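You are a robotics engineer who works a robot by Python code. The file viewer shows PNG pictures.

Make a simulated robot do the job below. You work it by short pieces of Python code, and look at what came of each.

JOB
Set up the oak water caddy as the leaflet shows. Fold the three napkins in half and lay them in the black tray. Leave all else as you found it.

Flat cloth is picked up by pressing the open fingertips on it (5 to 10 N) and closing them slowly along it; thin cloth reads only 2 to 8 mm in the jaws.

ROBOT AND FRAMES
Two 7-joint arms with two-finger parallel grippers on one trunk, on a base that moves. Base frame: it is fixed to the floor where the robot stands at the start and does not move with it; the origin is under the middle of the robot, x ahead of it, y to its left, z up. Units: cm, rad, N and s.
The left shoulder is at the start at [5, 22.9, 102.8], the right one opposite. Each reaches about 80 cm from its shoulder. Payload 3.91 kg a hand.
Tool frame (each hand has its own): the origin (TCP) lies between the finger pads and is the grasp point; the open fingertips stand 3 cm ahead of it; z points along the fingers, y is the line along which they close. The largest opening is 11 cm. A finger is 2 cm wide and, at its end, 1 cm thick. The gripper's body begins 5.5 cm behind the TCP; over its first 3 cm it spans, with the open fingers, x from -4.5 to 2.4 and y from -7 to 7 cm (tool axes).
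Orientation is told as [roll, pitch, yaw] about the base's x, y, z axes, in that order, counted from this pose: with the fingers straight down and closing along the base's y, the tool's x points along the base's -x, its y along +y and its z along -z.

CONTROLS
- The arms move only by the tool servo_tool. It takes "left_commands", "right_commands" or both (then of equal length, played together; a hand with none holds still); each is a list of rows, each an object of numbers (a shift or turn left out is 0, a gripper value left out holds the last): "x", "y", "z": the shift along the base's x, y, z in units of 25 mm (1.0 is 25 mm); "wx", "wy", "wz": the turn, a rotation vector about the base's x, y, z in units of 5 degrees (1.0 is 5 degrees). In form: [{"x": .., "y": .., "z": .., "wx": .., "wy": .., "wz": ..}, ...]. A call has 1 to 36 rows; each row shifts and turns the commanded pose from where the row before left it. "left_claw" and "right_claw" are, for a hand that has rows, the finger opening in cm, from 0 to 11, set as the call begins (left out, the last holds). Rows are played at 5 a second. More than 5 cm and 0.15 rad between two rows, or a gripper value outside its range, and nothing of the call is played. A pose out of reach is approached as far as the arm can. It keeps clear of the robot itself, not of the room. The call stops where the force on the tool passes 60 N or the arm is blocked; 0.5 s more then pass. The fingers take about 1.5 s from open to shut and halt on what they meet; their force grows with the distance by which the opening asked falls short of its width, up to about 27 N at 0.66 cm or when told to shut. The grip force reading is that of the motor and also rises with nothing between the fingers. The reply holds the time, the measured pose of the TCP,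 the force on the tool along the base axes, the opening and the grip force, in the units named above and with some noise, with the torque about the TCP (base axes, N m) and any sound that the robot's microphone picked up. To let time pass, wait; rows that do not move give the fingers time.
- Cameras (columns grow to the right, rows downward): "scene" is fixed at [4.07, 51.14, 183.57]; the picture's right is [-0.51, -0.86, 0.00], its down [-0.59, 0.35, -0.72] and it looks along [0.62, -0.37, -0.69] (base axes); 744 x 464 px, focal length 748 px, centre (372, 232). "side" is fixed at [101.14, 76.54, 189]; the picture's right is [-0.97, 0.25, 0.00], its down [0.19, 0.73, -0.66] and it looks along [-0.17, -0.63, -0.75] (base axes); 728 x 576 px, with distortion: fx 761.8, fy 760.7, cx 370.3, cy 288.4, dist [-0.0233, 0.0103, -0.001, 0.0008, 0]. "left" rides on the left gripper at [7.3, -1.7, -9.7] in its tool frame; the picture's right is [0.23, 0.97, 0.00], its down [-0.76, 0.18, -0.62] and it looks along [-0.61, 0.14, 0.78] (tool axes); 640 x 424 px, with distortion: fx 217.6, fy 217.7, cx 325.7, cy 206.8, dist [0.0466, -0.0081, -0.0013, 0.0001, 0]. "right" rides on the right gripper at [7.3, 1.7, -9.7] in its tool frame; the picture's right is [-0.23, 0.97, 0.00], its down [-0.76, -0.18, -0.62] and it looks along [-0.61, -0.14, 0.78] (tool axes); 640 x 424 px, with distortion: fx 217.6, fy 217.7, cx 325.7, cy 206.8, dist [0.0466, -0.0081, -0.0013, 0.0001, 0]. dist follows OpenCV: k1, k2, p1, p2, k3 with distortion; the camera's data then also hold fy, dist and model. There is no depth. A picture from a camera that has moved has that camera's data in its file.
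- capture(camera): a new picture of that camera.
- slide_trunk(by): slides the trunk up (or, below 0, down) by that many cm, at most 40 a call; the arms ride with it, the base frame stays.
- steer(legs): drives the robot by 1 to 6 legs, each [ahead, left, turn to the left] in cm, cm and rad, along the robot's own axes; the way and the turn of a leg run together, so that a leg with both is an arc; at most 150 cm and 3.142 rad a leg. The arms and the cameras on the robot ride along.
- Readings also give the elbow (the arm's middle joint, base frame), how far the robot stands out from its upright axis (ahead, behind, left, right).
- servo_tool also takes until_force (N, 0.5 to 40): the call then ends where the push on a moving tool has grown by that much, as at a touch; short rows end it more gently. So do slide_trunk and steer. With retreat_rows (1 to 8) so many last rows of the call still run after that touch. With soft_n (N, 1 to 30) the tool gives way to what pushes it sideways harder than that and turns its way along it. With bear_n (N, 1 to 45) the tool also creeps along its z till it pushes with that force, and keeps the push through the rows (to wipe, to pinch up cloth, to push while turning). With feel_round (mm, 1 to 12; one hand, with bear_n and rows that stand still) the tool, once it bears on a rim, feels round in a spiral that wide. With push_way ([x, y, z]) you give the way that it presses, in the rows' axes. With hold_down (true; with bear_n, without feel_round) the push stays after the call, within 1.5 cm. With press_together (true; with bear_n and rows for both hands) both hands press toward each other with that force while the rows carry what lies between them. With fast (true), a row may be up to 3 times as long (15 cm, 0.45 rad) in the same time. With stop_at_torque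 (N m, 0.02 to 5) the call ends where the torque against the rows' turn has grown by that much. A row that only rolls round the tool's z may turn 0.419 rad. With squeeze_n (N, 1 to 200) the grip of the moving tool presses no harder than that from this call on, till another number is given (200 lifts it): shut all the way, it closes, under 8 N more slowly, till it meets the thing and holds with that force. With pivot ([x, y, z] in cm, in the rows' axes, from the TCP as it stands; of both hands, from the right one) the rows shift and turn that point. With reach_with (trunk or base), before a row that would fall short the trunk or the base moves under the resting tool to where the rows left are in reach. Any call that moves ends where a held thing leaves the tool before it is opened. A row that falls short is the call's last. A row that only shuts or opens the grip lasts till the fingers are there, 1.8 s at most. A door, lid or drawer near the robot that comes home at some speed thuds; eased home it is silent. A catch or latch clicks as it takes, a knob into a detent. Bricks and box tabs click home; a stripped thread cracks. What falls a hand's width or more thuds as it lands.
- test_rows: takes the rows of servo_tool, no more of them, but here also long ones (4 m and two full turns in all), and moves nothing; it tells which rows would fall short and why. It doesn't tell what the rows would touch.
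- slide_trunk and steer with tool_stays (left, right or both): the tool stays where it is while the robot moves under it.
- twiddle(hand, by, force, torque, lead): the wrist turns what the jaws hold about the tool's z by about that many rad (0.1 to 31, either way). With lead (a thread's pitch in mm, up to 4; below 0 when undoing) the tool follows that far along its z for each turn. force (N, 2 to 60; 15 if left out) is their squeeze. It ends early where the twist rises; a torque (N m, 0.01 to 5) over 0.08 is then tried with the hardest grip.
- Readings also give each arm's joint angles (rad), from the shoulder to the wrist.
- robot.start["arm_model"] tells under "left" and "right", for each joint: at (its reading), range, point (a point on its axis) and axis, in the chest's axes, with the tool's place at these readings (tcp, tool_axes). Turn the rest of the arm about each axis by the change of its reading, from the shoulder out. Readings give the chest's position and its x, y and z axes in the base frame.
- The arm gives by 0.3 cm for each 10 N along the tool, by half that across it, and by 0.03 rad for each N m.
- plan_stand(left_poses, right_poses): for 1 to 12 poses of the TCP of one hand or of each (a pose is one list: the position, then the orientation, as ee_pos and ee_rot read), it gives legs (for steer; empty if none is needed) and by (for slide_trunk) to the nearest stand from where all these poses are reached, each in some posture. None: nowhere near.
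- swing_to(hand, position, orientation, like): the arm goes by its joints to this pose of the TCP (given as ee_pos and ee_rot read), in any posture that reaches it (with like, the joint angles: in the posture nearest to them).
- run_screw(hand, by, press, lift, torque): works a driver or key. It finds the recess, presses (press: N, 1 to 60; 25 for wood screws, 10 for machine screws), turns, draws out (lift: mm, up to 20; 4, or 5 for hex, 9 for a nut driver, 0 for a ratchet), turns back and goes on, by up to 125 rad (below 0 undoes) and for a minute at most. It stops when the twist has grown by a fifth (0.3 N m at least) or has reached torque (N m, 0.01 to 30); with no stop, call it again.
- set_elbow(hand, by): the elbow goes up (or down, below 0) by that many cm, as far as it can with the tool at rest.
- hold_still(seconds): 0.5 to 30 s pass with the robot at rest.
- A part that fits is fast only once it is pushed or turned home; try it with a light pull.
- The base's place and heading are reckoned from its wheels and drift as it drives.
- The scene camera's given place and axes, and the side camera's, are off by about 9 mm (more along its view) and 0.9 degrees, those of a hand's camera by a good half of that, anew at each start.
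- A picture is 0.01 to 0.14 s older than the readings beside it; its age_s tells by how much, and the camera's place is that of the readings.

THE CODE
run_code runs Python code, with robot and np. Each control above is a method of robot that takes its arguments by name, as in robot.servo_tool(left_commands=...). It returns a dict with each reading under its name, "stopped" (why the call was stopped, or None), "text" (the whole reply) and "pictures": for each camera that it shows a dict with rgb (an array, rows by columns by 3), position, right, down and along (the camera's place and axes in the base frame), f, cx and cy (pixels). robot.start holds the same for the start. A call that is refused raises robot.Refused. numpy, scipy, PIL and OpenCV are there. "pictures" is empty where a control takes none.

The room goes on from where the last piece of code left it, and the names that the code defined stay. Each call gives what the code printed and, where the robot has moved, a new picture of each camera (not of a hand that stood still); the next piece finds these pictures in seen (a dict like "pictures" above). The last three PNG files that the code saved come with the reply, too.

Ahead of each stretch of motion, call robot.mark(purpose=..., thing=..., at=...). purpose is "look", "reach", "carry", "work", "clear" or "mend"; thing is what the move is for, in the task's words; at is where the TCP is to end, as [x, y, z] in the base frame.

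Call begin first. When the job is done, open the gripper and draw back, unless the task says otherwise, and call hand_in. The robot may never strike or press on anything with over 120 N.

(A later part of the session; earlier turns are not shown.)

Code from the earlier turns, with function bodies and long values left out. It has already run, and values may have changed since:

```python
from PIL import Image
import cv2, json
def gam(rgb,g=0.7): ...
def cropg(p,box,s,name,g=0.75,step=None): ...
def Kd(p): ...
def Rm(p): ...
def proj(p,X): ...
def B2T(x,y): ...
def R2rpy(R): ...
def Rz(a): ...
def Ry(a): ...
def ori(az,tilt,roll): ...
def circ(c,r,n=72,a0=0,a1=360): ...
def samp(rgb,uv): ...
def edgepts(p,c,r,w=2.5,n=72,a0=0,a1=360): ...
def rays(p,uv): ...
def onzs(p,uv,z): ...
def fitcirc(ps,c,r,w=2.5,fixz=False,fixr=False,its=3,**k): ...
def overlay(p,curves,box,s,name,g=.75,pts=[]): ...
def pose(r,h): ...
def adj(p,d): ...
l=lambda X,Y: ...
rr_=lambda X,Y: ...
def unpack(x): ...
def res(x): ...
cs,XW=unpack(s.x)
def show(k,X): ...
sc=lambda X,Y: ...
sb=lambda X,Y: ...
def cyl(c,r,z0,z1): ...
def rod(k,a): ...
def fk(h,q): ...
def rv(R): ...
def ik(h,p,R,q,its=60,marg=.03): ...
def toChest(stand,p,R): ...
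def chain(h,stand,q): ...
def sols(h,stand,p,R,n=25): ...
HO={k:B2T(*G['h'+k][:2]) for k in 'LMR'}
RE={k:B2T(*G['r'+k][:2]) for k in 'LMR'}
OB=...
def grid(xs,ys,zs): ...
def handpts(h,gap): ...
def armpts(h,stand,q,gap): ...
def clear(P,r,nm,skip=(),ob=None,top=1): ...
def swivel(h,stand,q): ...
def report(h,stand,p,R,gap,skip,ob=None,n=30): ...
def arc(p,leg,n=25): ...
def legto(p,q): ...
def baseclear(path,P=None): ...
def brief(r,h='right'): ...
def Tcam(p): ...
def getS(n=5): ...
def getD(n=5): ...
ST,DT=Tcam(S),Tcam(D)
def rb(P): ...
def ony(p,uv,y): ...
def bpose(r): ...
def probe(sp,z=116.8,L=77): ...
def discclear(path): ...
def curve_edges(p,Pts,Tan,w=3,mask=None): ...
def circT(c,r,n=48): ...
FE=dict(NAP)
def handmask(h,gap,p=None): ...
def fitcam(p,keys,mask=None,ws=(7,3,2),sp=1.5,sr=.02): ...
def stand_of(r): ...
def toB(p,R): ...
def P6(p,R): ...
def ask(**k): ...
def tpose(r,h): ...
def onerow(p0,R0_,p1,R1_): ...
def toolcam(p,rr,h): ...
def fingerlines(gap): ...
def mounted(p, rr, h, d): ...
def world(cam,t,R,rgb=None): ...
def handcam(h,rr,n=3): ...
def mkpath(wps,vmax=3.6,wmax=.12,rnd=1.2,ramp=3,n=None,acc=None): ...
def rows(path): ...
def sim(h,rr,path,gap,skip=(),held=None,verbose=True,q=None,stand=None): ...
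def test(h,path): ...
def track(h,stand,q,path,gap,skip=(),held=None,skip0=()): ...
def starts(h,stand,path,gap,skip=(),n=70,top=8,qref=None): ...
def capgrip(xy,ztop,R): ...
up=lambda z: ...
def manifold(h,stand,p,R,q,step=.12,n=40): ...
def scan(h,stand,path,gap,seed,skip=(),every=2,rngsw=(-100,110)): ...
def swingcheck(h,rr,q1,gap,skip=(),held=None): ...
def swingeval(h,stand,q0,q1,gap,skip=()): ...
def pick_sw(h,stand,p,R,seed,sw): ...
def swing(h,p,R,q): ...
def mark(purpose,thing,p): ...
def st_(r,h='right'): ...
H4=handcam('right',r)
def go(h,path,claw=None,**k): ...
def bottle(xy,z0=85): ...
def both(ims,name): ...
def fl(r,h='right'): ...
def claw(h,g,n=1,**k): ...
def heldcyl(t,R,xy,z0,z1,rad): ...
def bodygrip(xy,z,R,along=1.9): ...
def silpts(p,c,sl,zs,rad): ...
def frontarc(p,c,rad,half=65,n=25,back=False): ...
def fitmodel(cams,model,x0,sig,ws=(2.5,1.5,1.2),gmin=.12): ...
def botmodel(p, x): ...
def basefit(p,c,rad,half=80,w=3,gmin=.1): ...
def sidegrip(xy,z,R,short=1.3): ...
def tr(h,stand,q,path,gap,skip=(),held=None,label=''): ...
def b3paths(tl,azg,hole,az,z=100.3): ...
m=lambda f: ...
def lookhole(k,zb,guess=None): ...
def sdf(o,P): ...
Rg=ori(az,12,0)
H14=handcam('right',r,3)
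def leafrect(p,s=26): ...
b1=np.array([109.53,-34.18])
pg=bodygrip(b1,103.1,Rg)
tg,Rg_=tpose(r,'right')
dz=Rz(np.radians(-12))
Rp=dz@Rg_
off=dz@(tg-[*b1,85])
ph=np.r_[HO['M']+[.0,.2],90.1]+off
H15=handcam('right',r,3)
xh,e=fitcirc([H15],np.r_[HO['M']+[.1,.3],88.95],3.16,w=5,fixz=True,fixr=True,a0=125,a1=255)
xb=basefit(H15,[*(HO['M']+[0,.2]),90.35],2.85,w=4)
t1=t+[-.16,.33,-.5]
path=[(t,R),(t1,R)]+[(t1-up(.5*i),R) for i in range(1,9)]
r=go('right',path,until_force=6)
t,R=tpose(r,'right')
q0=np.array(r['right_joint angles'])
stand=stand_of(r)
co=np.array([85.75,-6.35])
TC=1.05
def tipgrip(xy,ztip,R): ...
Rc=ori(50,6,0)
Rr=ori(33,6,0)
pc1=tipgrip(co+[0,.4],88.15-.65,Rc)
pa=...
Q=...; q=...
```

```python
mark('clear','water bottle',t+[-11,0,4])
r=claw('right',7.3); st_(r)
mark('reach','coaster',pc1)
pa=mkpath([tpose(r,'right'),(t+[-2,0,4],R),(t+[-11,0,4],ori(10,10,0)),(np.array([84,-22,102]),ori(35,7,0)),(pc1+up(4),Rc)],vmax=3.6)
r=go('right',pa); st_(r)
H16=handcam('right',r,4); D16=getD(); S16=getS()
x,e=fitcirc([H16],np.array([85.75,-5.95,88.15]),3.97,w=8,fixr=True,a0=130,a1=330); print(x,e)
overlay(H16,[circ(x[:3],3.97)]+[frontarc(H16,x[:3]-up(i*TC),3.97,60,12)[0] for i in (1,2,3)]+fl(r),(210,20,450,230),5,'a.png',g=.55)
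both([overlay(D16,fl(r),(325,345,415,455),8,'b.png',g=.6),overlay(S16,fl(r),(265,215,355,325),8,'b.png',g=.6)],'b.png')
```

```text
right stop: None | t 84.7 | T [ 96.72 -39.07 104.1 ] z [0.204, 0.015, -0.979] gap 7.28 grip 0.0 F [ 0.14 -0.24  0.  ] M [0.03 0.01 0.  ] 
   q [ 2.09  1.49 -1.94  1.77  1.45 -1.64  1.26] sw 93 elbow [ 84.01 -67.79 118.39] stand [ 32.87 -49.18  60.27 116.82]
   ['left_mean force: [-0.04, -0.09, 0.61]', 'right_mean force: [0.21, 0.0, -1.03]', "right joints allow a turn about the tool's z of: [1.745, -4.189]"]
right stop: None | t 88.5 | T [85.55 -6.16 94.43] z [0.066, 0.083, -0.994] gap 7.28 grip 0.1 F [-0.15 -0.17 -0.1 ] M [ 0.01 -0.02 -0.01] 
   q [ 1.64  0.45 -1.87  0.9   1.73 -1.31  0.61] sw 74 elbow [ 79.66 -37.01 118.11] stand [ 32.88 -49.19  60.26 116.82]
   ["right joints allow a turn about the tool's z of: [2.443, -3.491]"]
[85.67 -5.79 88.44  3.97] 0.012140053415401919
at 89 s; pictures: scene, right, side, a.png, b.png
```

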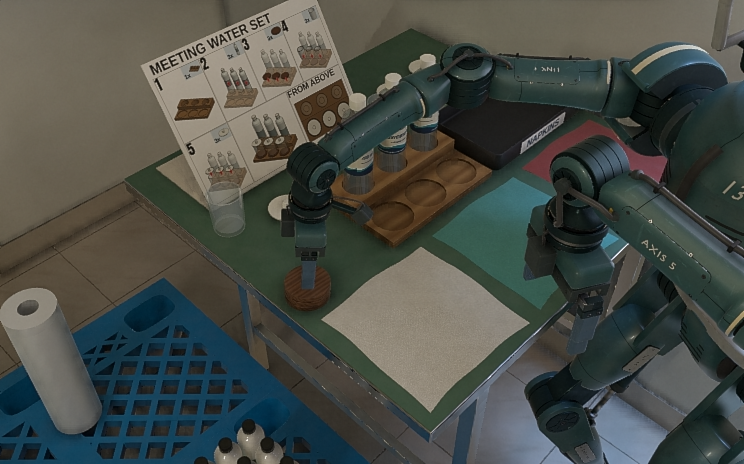

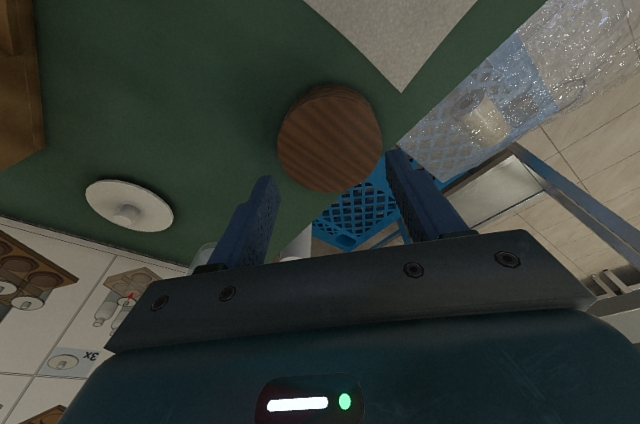

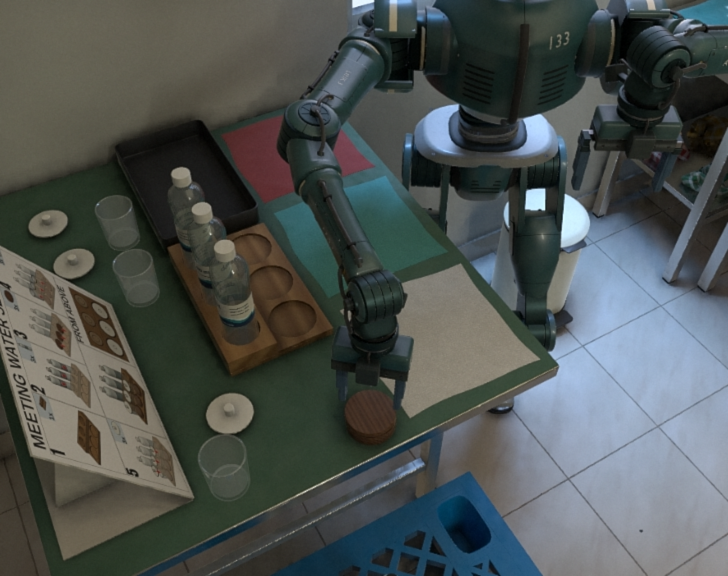

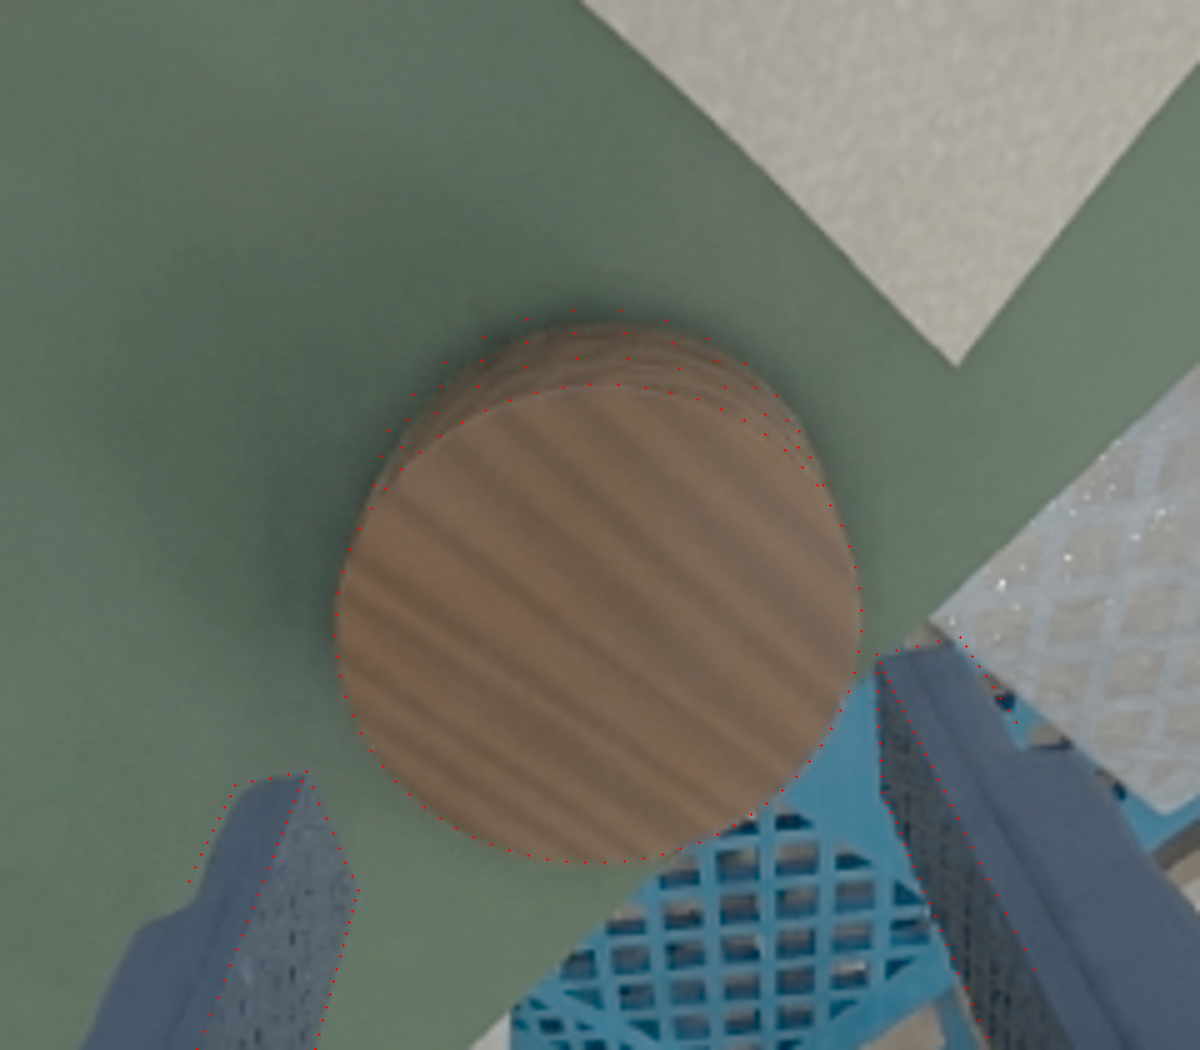

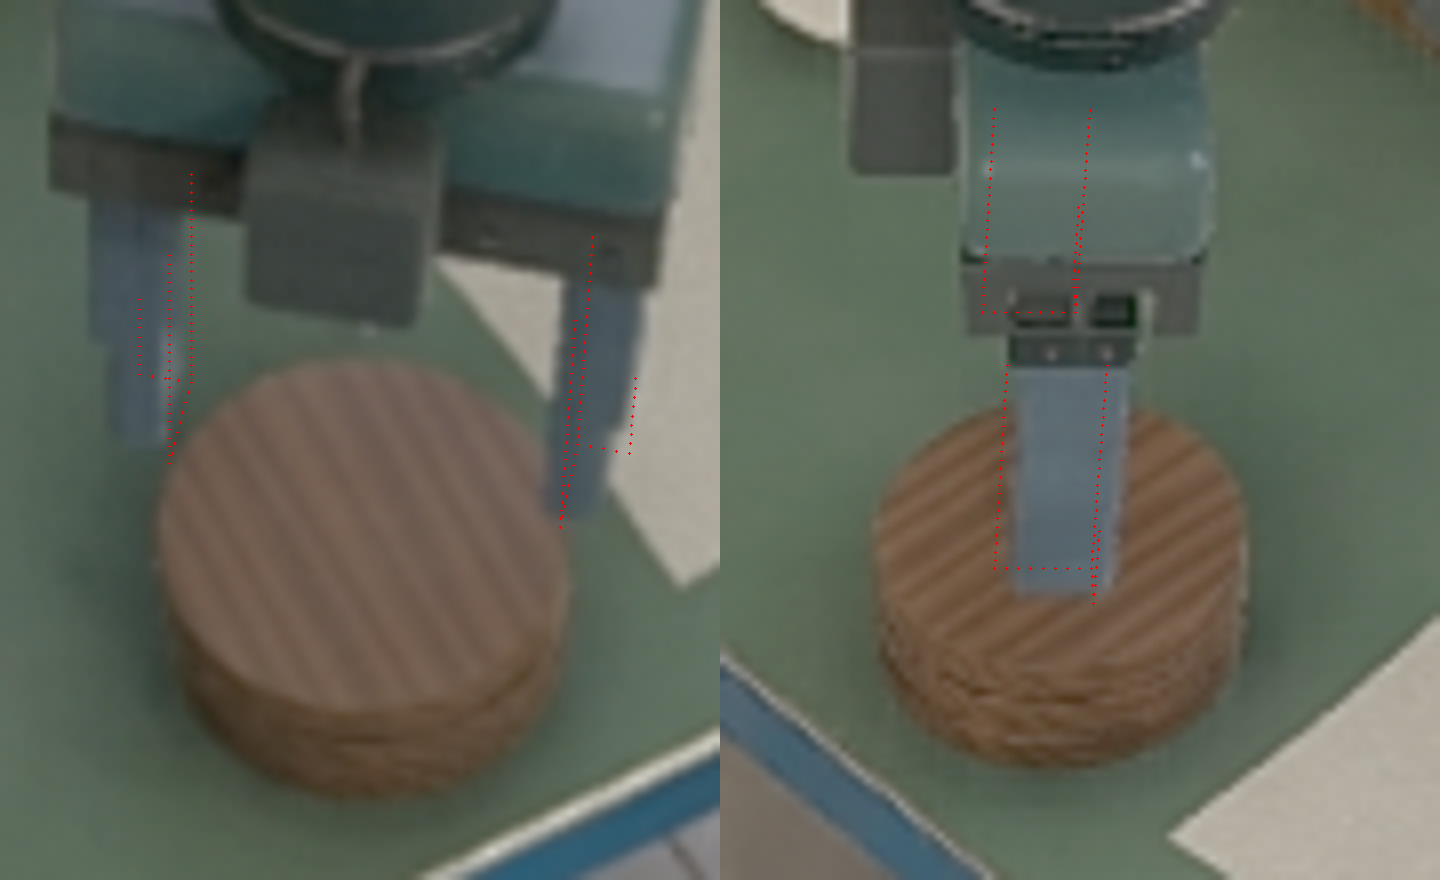

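```python
def off3(X,obs):
    J=np.concatenate([np.array([proj(p,X+e)[0]-proj(p,X)[0] for e in np.eye(3)*.1]).T*10 for p,_ in obs]); y=np.concatenate([d for _,d in obs])
    x=np.linalg.lstsq(J,y,rcond=None)[0]; return x,J@x-y
t,R=tpose(r,'right'); print(off3(t+3*R[:,2],[(D16,(-1.7,-1.1)),(S16,(2.25,-.6))]))
# stack: top circle and foot arc in all cameras
x,e=fitcirc([ST,DT],np.array([85.75,-6.35,88.15]),3.97); print(x,e)
for z in (84.8,85,85.2,85.4): print(z,basefit(ST,[85.75,-6.35,z],3.97,60,w=2),basefit(DT,[85.75,-6.35,z],3.97,60,w=2))
q,d,ob,e=fitcam(H16,['white','coast'],handmask('right',7.3),ws=(9,4,2),sp=.5,sr=.008); print(d*[1,1,1,57.3,57.3,57.3],len(ob[0]),e)
cropg(H16,(280,70,390,125),12,'a.png',g=.6)
```

```text
(array([ 0.03, -0.49, -0.29]), array([-0.08, -0.17, -0.13,  0.16]))
[85.75 -6.35 88.15  3.97] 0.03033135916341445
84.8 [85.93 -6.33] [85.69 -6.29]
85 [85.8  -6.23] [85.74 -6.18]
85.2 [85.67 -6.12] [85.8  -6.09]
85.4 [85.54 -6.72] [85.94 -6.42]
[ 0.13 -0.6  -0.35  0.29  0.15 -0.23] 52 0.29424693730566553
at 89 s; pictures: a.png
```

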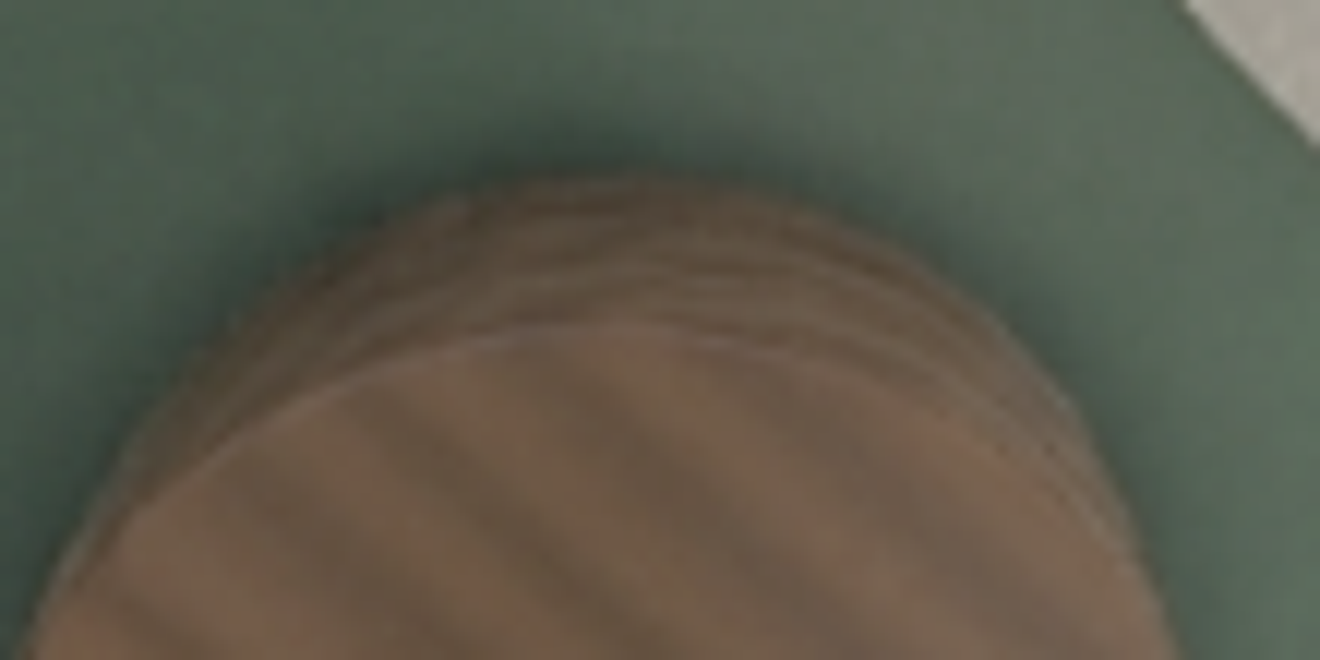

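```python
cot=np.array([85.67,-5.8]); ZT=88.44
pc=tipgrip(cot,ZT-.62,Rc)
t,R=tpose(r,'right')
r=go('right',mkpath([(t,R),(pc+up(2),Rc),(pc,Rc)],vmax=1.2,ramp=2),9.4); st_(r)
r=claw('right',0); st_(r); tg,Rg_=tpose(r,'right')
assert 7.6<r['right_finger_gap']<8.2
dz=Rz(np.radians(-17)); Rp=dz@Rg_; off=dz@(tg-[*cot,ZT-TC]); ph=np.r_[RE['R']+[-.1,.55],87.3]+off
mark('carry','coaster',ph-up(1.2))
path=mkpath([(tg,Rg_),(tg+up(3),Rg_),(np.array([84.5,-24,94]),Rp),(ph+[-1,2,2.2],Rp),(ph,Rp)],vmax=3.2)
sim('right',r,path,8,['CO','cadL','table'])
r=go('right',path); st_(r)
H17=handcam('right',r,4); D17=getD(); S17=getS()
cropg(H17,(200,40,460,260),5,'a.png',g=.55)
both([cropg(D17,(215,190,305,300),8,'b.png',g=.6),cropg(S17,(410,110,500,220),8,'b.png',g=.6)],'b.png')
```

```text
right stop: None | t 90.0 | T [85.41 -6.05 90.85] z [0.073, 0.076, -0.994] gap 9.35 grip 0.1 F [0.22 0.05 0.4 ] M [-0.01  0.02  0.  ] 
   q [ 1.57  0.42 -1.87  0.87  1.7  -1.26  0.62] sw 74 elbow [ 79.19 -36.49 116.19] stand [ 32.88 -49.18  60.27 116.82]
   ["right joints allow a turn about the tool's z of: [2.443, -3.491]"]
right stop: None | t 91.1 | T [85.41 -6.06 90.8 ] z [0.073, 0.076, -0.994] gap 7.79 grip 26.7 F [-0.05 -0.19  0.4 ] M [ 0.01 -0.    0.  ] 
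   q [ 1.57  0.42 -1.87  0.87  1.7  -1.26  0.62] sw 74 elbow [ 79.19 -36.49 116.19] stand [ 32.88 -49.18  60.27 116.82]
   ['left_mean force: [0.04, 0.17, 0.83]', 'right_mean force: [0.02, -0.1, 0.24]', "right joints allow a turn about the tool's z of: [2.443, -3.491]"]
18 rows; ik err 0.000 end q [ 1.85  1.92 -2.04  2.17  1.3  -1.38  0.77] sw 88 elbow [ 76.91 -78.22 113.52] [(1.8, 'cadH', 'finger', 18), (2.1, 'B2', 'body', 18), (2.1, 'tray', 'finger', 18), (3.7, 'B1', 'body', 12)]
right stop: None | t 95.2 | T [ 87.52 -48.78  90.73] z [0.09, 0.054, -0.994] gap 7.79 grip 26.9 F [ 0.15  0.17 -0.2 ] M [-0.03  0.02  0.  ] 
   q [ 1.84  1.92 -2.04  2.17  1.3  -1.38  0.77] sw 88 elbow [ 76.85 -78.23 113.61] stand [ 32.88 -49.18  60.27 116.86]
   ["right joints allow a turn about the tool's z of: [2.269, -3.665]"]
at 95 s; pictures: scene, right, side, a.png, b.png
```

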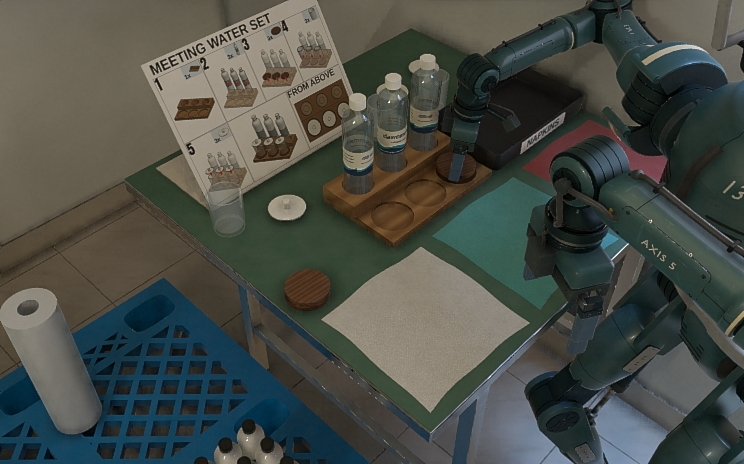

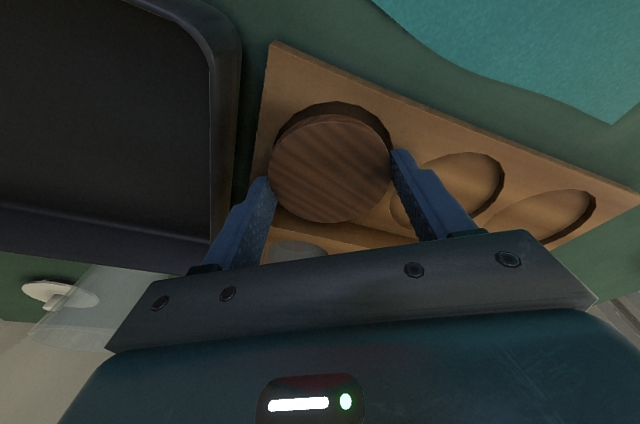

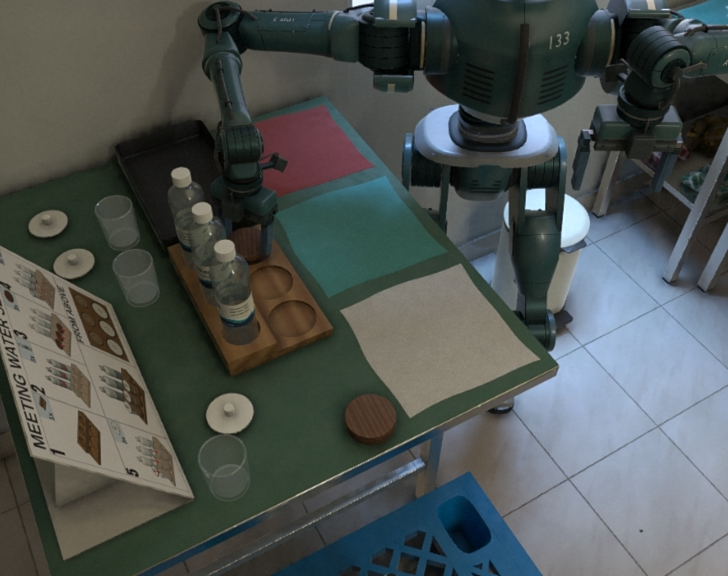

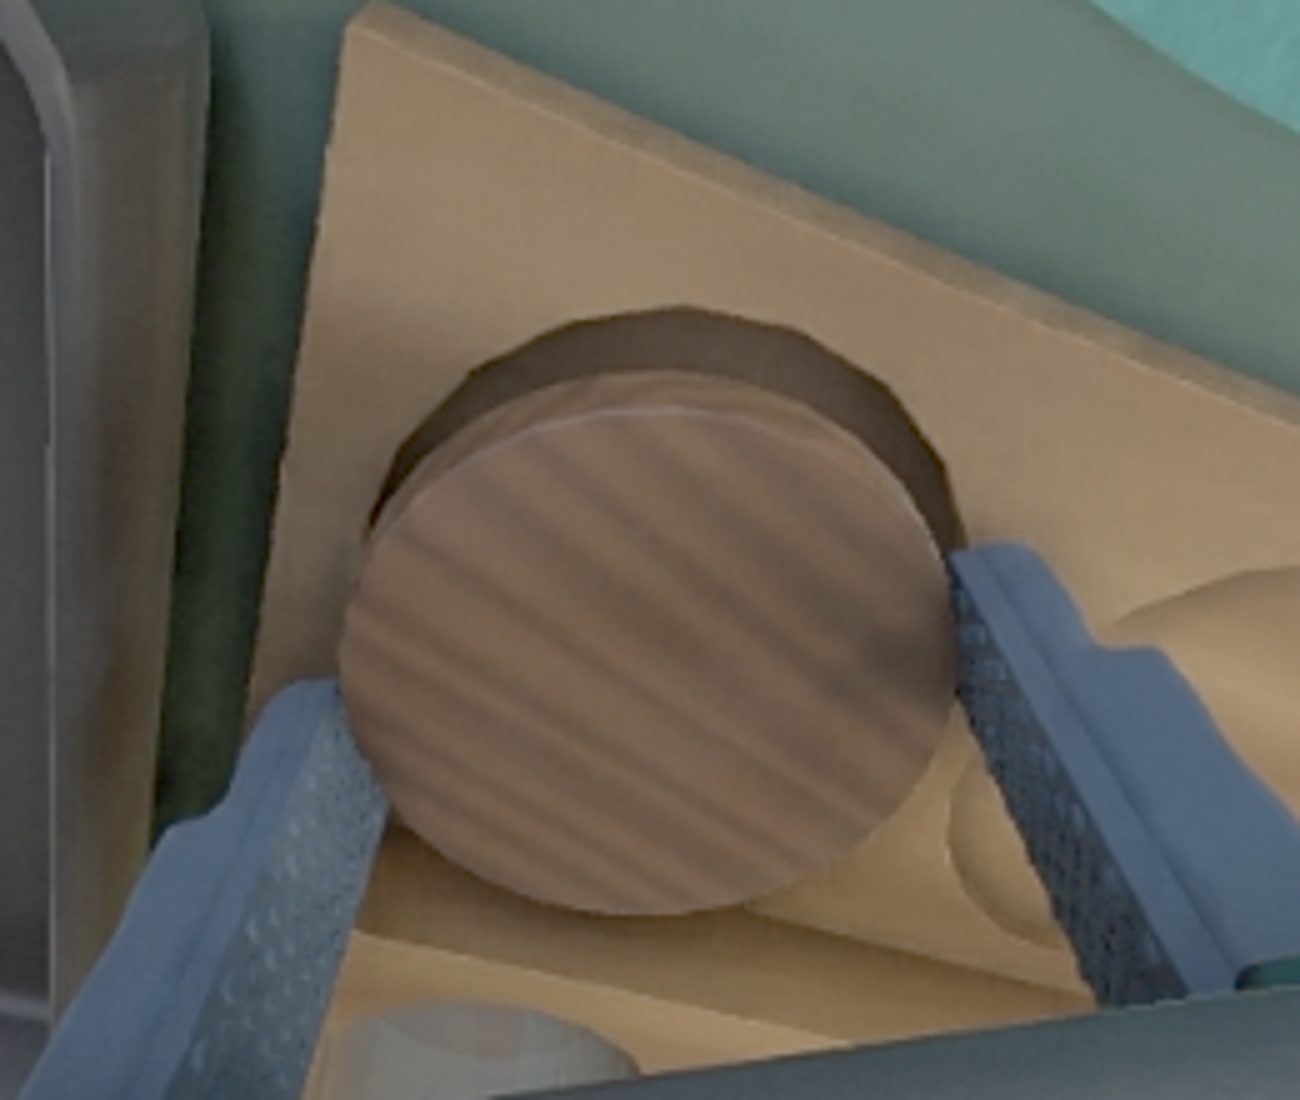

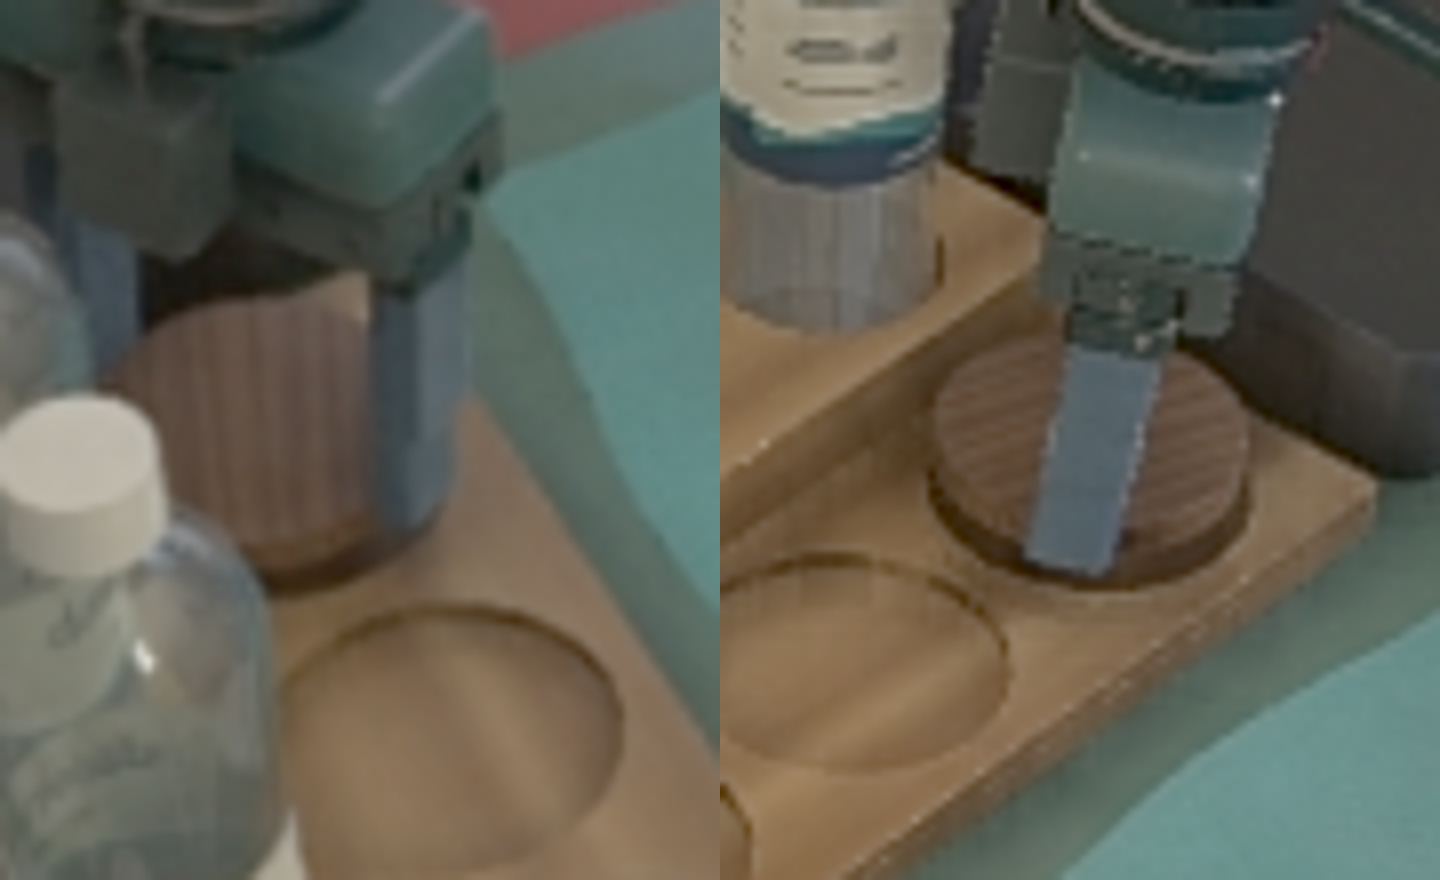

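```python
def lineT(A,B,n): A,B=np.array(A,float),np.array(B,float); return np.linspace(A,B,n),np.tile((B-A)/np.linalg.norm(B-A),(n,1))
cFL=np.r_[B2T(*XW['cadFL'][:2]),86.45]; cFR=np.r_[B2T(*XW['cadFR'][:2]),86.45]; print(cFL,cFR)
def arcT(c,rad,a0,a1,n=30):
    P=circ(c,rad,n,a0,a1); d=P-np.array(c); return P,np.c_[-d[:,1],d[:,0],np.zeros(n)]/rad
def coastoff(H,r,k,cguess,others):
    FE['tmp0']=arcT([*RE[k],86.45],4.12,150,275,50); ks=['tmp0','teal','white']
    for j,o in enumerate(others): FE['tmp%d'%(j+1)]=arcT([*RE[o],86.45],4.12,130,260,25); ks.append('tmp%d'%(j+1))
    FE['edge']=lineT(cFL+[0,-1,0],cFR+[0,1,0],60)
    m=handmask('right',r['right_finger_gap'])
    H0=adj(H,np.r_[.1,-.55,-.25,0,0,0])
    q,d,ob,e=fitcam(H0,ks,m,ws=(5,2.5,1.5),sp=.4,sr=.006)
    x,e2=fitcirc([H],cguess,3.97,w=6,fixr=True); 
    X=q['position']+Rm(q).T@Rm(H)@(x[:3]-H['position'])
    print('cam corr',d*[1,1,1,57.3,57.3,57.3],round(e,2),'coaster told',x,round(e2,3),'true',X,'off',X[:2]-RE[k])
    overlay(q,[FE[k_][0] for k_ in ks+['edge']]+[circ(X,3.97),circ([*RE[k],86.45],4.12)],(150,0,640,260),2.8,'a.png',g=.55); return X
X=coastoff(H17,r,'R',np.r_[RE['R']+[-.1,.55],88.35],'ML')
x,e=fitcirc([S17],X,3.97,w=2,fixr=True,fixz=True); print('scene',x,x[:2]-RE['R'])
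```

```text
[ 82.78 -24.84  86.45] [ 82.75 -54.43  86.45]
cam corr [ 0.32  0.04  0.22 -0.87  0.26 -0.18] 0.21 coaster told [ 87.76 -48.57  88.39   3.97] 0.015 true [ 88.14 -49.28  88.27] off [ 0.22 -0.13]
scene [ 88.13 -49.3   88.27   3.97] [ 0.22 -0.15]
at 95 s; pictures: a.png
```

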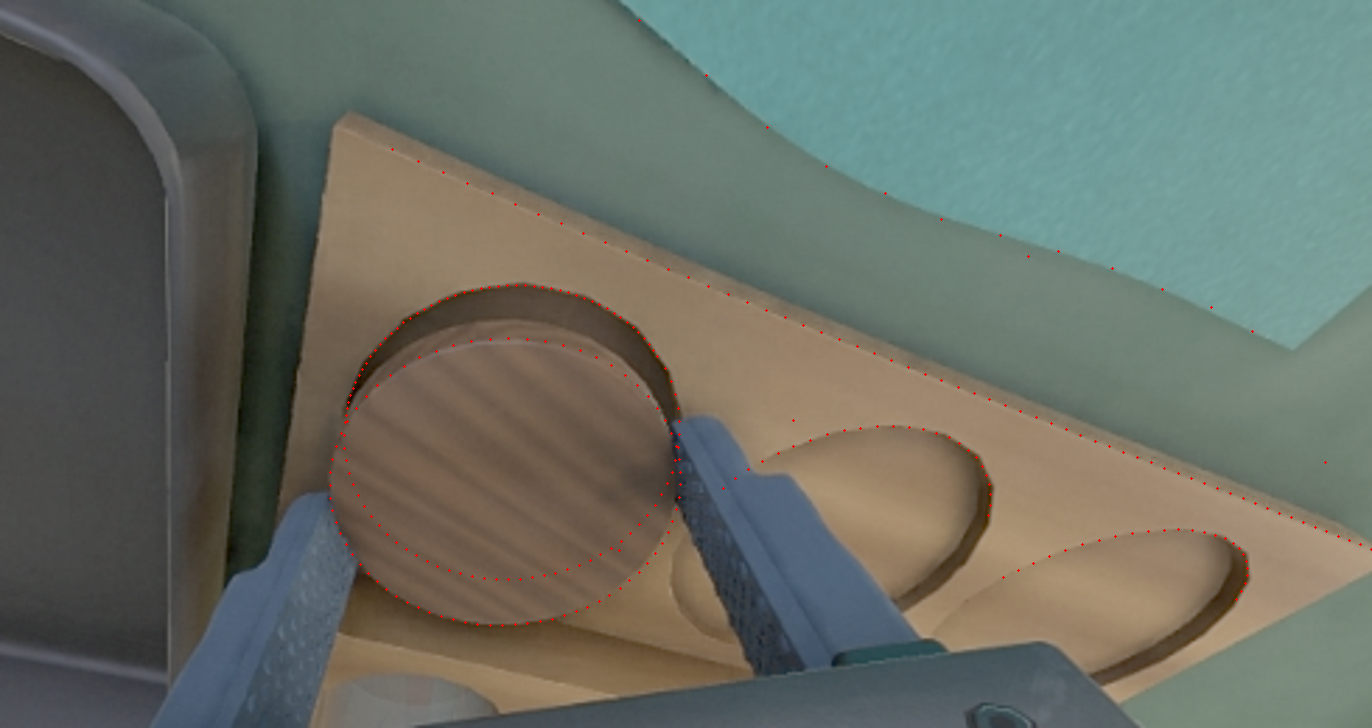

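```python
def setdown(dxy,depth,first=.3,step=.3,f=3,h='right'):
    t,R=tpose(r,h); t1=t+[dxy[0],dxy[1],-first]; n=int(np.ceil((depth-first)/step))
    rr=go(h,[(t,R),(t1,R)]+[(t1-up(step*i),R) for i in range(1,n+1)],until_force=f); st_(rr,h); print('went down',t[2]-tpose(rr,h)[0][2]); return rr
r=setdown([-.22,.14],1.7)
H18=handcam('right',r,3); cropg(H18,(200,40,460,260),4,'a.png',g=.55)
```

```text
right stop: stopped in row 6 (right hand): the force on the tool changed by as much as was asked; the commanded pose now lies on the row's line, as far along as the tool got | t 96.8 | T [ 87.3  -48.6   89.68] z [0.09, 0.056, -0.994] gap 7.79 grip 27.0 F [ 0.5  -0.85  1.3 ] M [0.07 0.03 0.  ] 
   q [ 1.82  1.91 -2.06  2.17  1.28 -1.33  0.79] sw 86 elbow [ 77.13 -78.01 113.79] stand [ 32.87 -49.19  60.27 116.86]
   ["right joints allow a turn about the tool's z of: [2.269, -3.84]"]
went down 1.0499999999999972
at 97 s; pictures: scene, right, side, a.png
```

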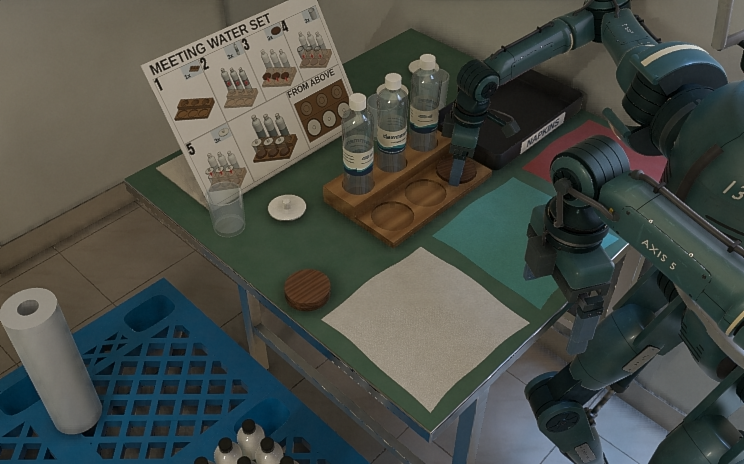

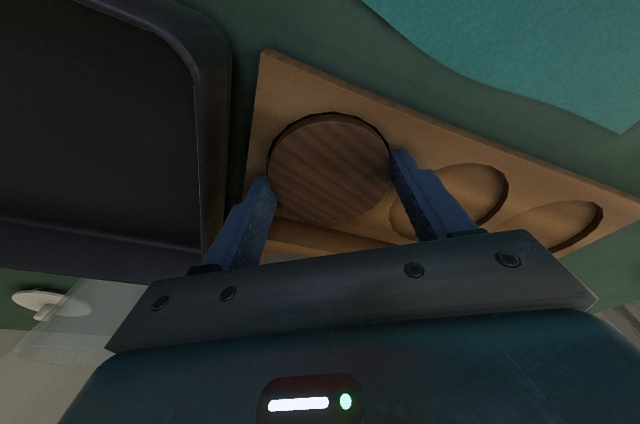

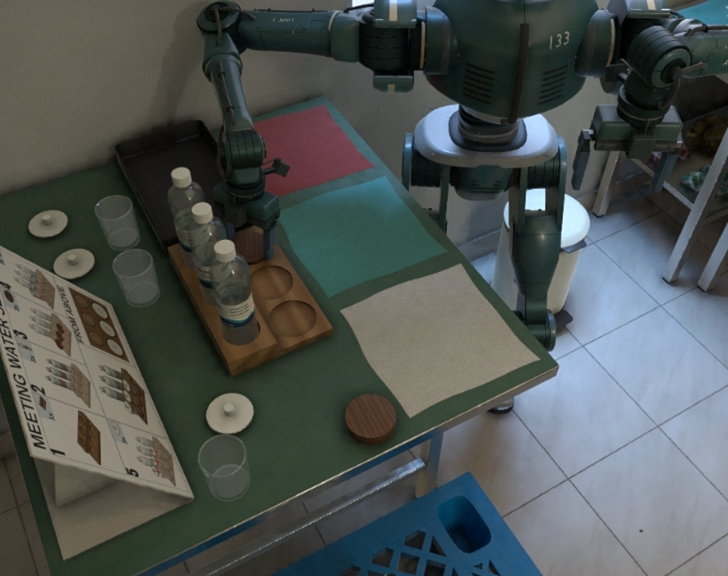

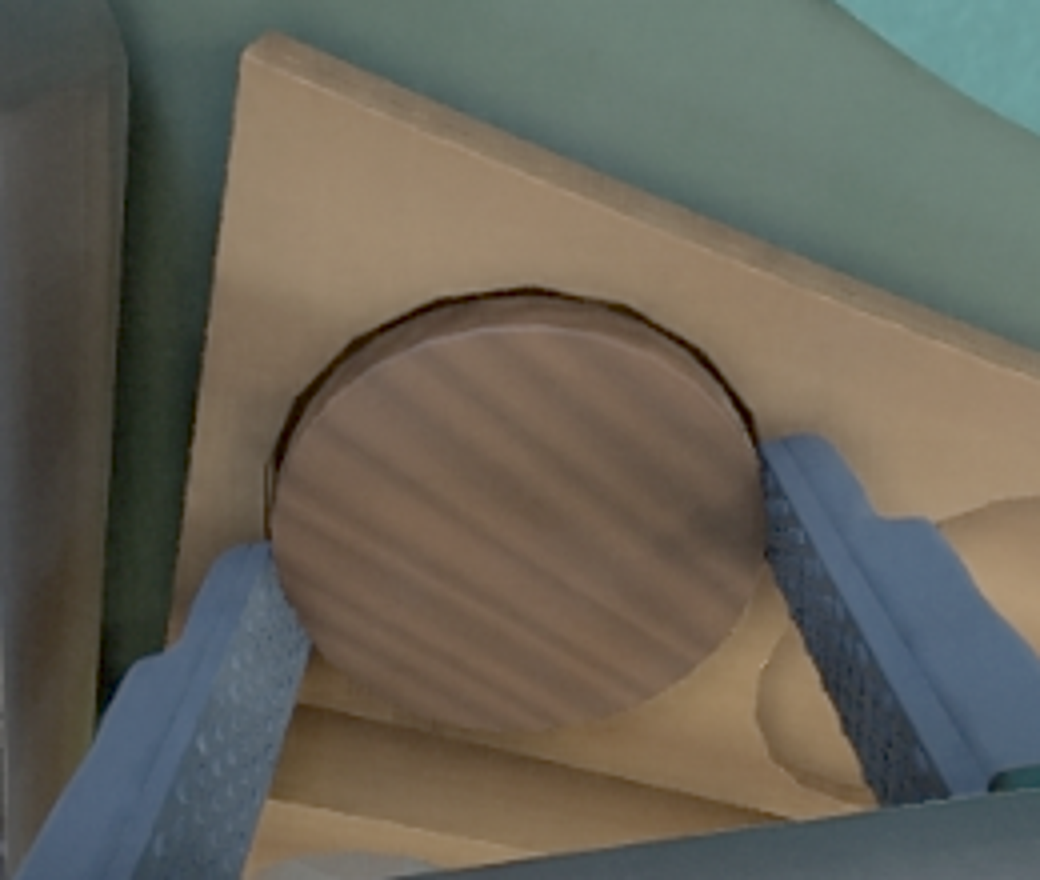

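```python
t,R=tpose(r,'right'); told_R=t.copy()
mark('clear','coaster',t+up(3))
r=claw('right',8.7); st_(r)
H19=handcam('right',r,2)
pc=tipgrip(cot,ZT-TC-.6,Rc)
mark('reach','coaster',pc)
path=mkpath([tpose(r,'right'),(t+[-.5,1,3.2],R),(np.array([84.5,-24,94.5]),Rr),(pc+[0,-1,3.6],Rc),(pc+up(2.3),Rc)],vmax=3.4)
r=go('right',path); st_(r)
H20=handcam('right',r,3); D20=getD(); S20=getS()
x,e=fitcirc([H20],np.r_[cot,ZT-TC],3.97,w=5,fixr=True,a0=130,a1=330); print(x,e)
both([cropg(H19,(230,70,430,240),3.5,'a.png',g=.55),overlay(H20,[circ(x[:3],3.97)],(230,50,430,220),3.5,'a.png',g=.55)],'a.png')
cu=[circ([*RE['R'],87.05],3.97,36)]
both([overlay(D20,cu,(215,215,295,285),8,'b.png',g=.6),overlay(S20,cu,(415,135,495,205),8,'b.png',g=.6)],'b.png')
print(fitcirc([D20,S20],np.r_[RE['R'],87.05],3.97,w=1.5,fixr=True))
```

```text
right stop: None | t 97.3 | T [ 87.3  -48.67  89.72] z [0.088, 0.057, -0.994] gap 8.64 grip 0.0 F [ 0.85 -2.29  1.9 ] M [0.   0.04 0.03] 
   q [ 1.82  1.91 -2.06  2.17  1.28 -1.34  0.78] sw 87 elbow [ 77.11 -78.1  113.81] stand [ 32.87 -49.2   60.26 116.86]
   ['left_mean force: [0.01, 0.03, 0.82]', 'right_mean force: [1.17, -1.52, 1.75]', "right joints allow a turn about the tool's z of: [2.269, -3.84]"]
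right stop: None | t 101.2 | T [85.47 -5.94 92.03] z [0.067, 0.079, -0.995] gap 8.7 grip 0.1 F [ 0.02 -0.32  0.  ] M [ 0.04 -0.    0.  ] 
   q [ 1.59  0.43 -1.86  0.87  1.71 -1.28  0.62] sw 74 elbow [ 79.36 -36.65 116.7 ] stand [ 32.88 -49.19  60.27 116.77]
   ["right joints allow a turn about the tool's z of: [2.443, -3.491]"]
[85.68 -5.66 87.3   3.97] 0.012214376765682773
(array([ 87.95, -49.16,  86.93,   3.97]), np.float64(0.04478822320469922))
at 101 s; pictures: scene, right, side, a.png, b.png
```

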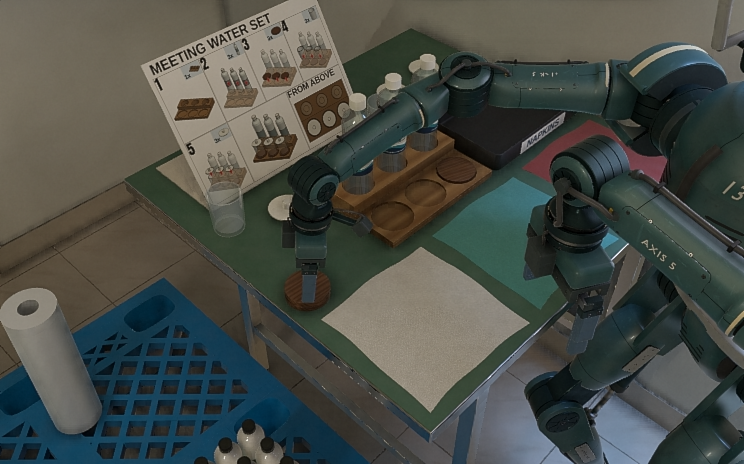

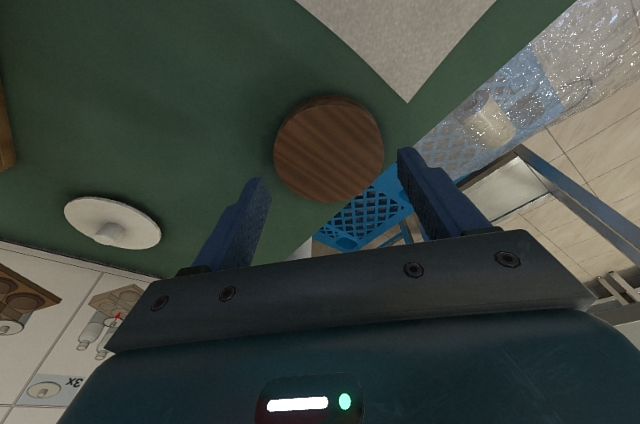

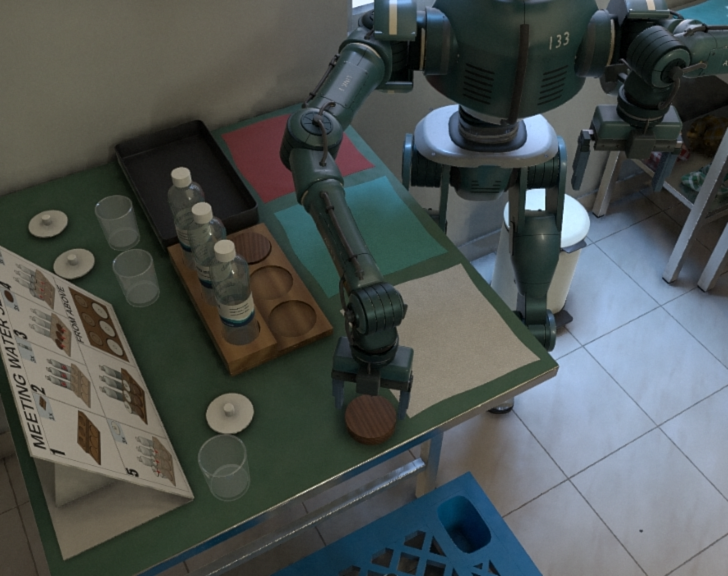

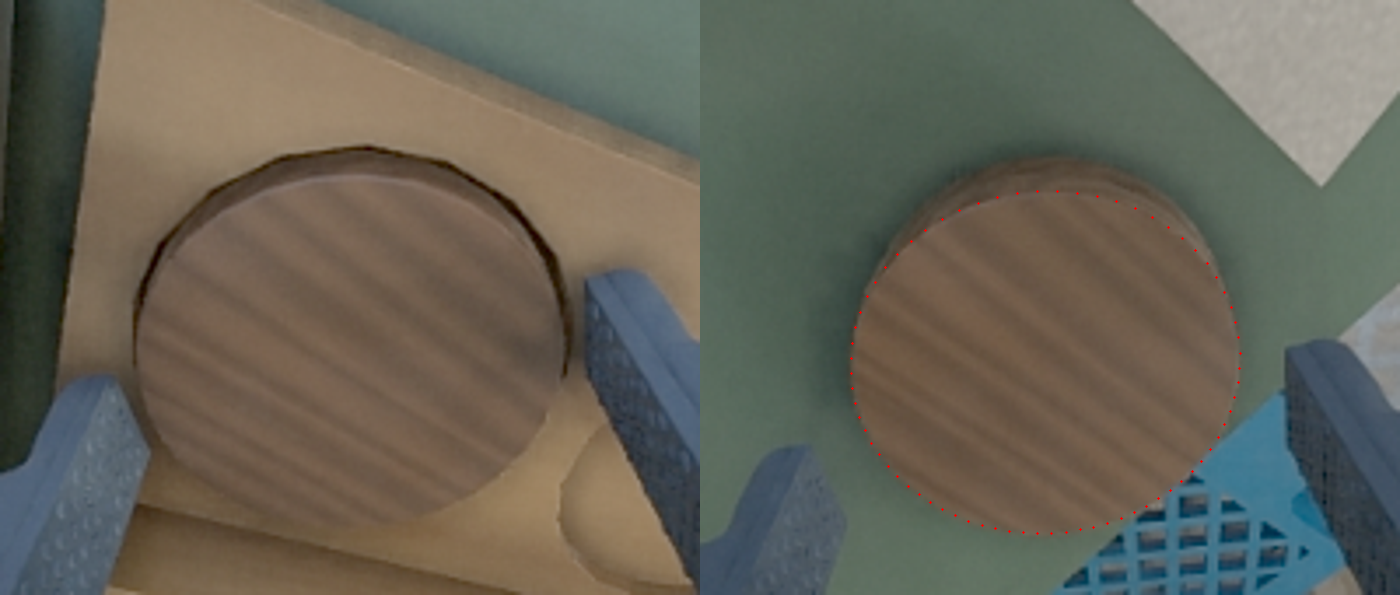

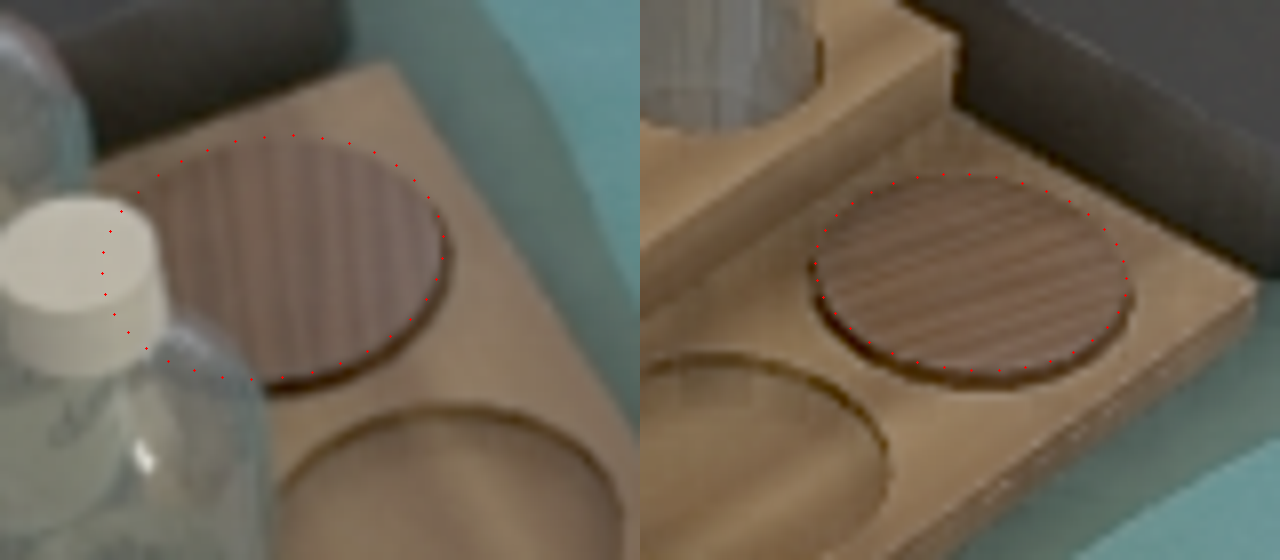

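```python
def coaster(cxy,ztop,k,corr,others):
    global r,H17
    pc=tipgrip(cxy,ztop-.6,Rc)
    r=go('right',mkpath([tpose(r,'right'),(pc,Rc)],vmax=1.2,ramp=2),9.2); st_(r)
    r=claw('right',0); st_(r); tg,Rg_=tpose(r,'right')
    assert 7.6<r['right_finger_gap']<8.2
    dz=Rz(np.radians(-17)); Rp=dz@Rg_; off=dz@(tg-[*cxy,ztop-TC]); ph=np.r_[RE[k]+corr,87.3]+off
    mark('carry','coaster',ph-up(1.1))
    path=mkpath([(tg,Rg_),(np.r_[tg[:2],93.],Rg_),(np.array([84.5,-21,93.8]),Rp),(ph+[-.7,2,2.2],Rp),(ph,Rp)],vmax=3.2)
    r=go('right',path); st_(r)
    H17=handcam('right',r,4)
    X=coastoff(H17,r,k,np.r_[RE[k]+corr,88.35],others)
    x,e=fitcirc([getS()],X,3.97,w=2,fixr=True,fixz=True); print('scene',x,x[:2]-RE[k]); return X
X=coaster(np.array([85.68,-5.67]),87.36,'M',[-.3,.68],'L')
```

```text
right stop: None | t 102.4 | T [85.44 -5.95 89.72] z [0.074, 0.074, -0.994] gap 9.18 grip 0.0 F [ 0.07 -0.12  0.  ] M [ 0.02 -0.01  0.01] 
   q [ 1.54  0.41 -1.86  0.84  1.69 -1.25  0.61] sw 74 elbow [ 78.94 -36.22 115.41] stand [ 32.88 -49.18  60.27 116.77]
   ["right joints allow a turn about the tool's z of: [2.443, -3.491]"]
right stop: None | t 103.5 | T [85.45 -5.96 89.7 ] z [0.073, 0.076, -0.994] gap 7.79 grip 27.7 F [-0.24 -0.14  0.1 ] M [ 0.02 -0.03  0.01] 
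   q [ 1.54  0.41 -1.86  0.84  1.69 -1.25  0.61] sw 74 elbow [ 78.94 -36.22 115.41] stand [ 32.88 -49.18  60.27 116.77]
   ['left_mean force: [0.0, 0.16, 0.56]', 'right_mean force: [0.03, 0.0, 0.14]', "right joints allow a turn about the tool's z of: [2.443, -3.491]"]
right stop: None | t 106.8 | T [ 87.33 -39.28  90.7 ] z [0.092, 0.056, -0.994] gap 7.79 grip 27.1 F [ 0.34  0.12 -0.2 ] M [-0.03  0.05  0.  ] 
   q [ 1.76  1.56 -2.01  2.05  1.36 -1.29  1.  ] sw 81 elbow [ 83.35 -69.5  116.49] stand [ 32.88 -49.19  60.27 116.86]
   ["right joints allow a turn about the tool's z of: [1.92, -4.014]"]
cam corr [-0.29  0.3  -0.07 -0.5  -1.4  -0.22] 0.42 coaster told [ 87.55 -39.08  88.42   3.97] 0.019 true [ 87.64 -39.45  88.27] off [-0.29  0.22]
scene [ 88.05 -39.6   88.27   3.97] [0.12 0.07]
at 107 s; pictures: scene, right, side, a.png
```

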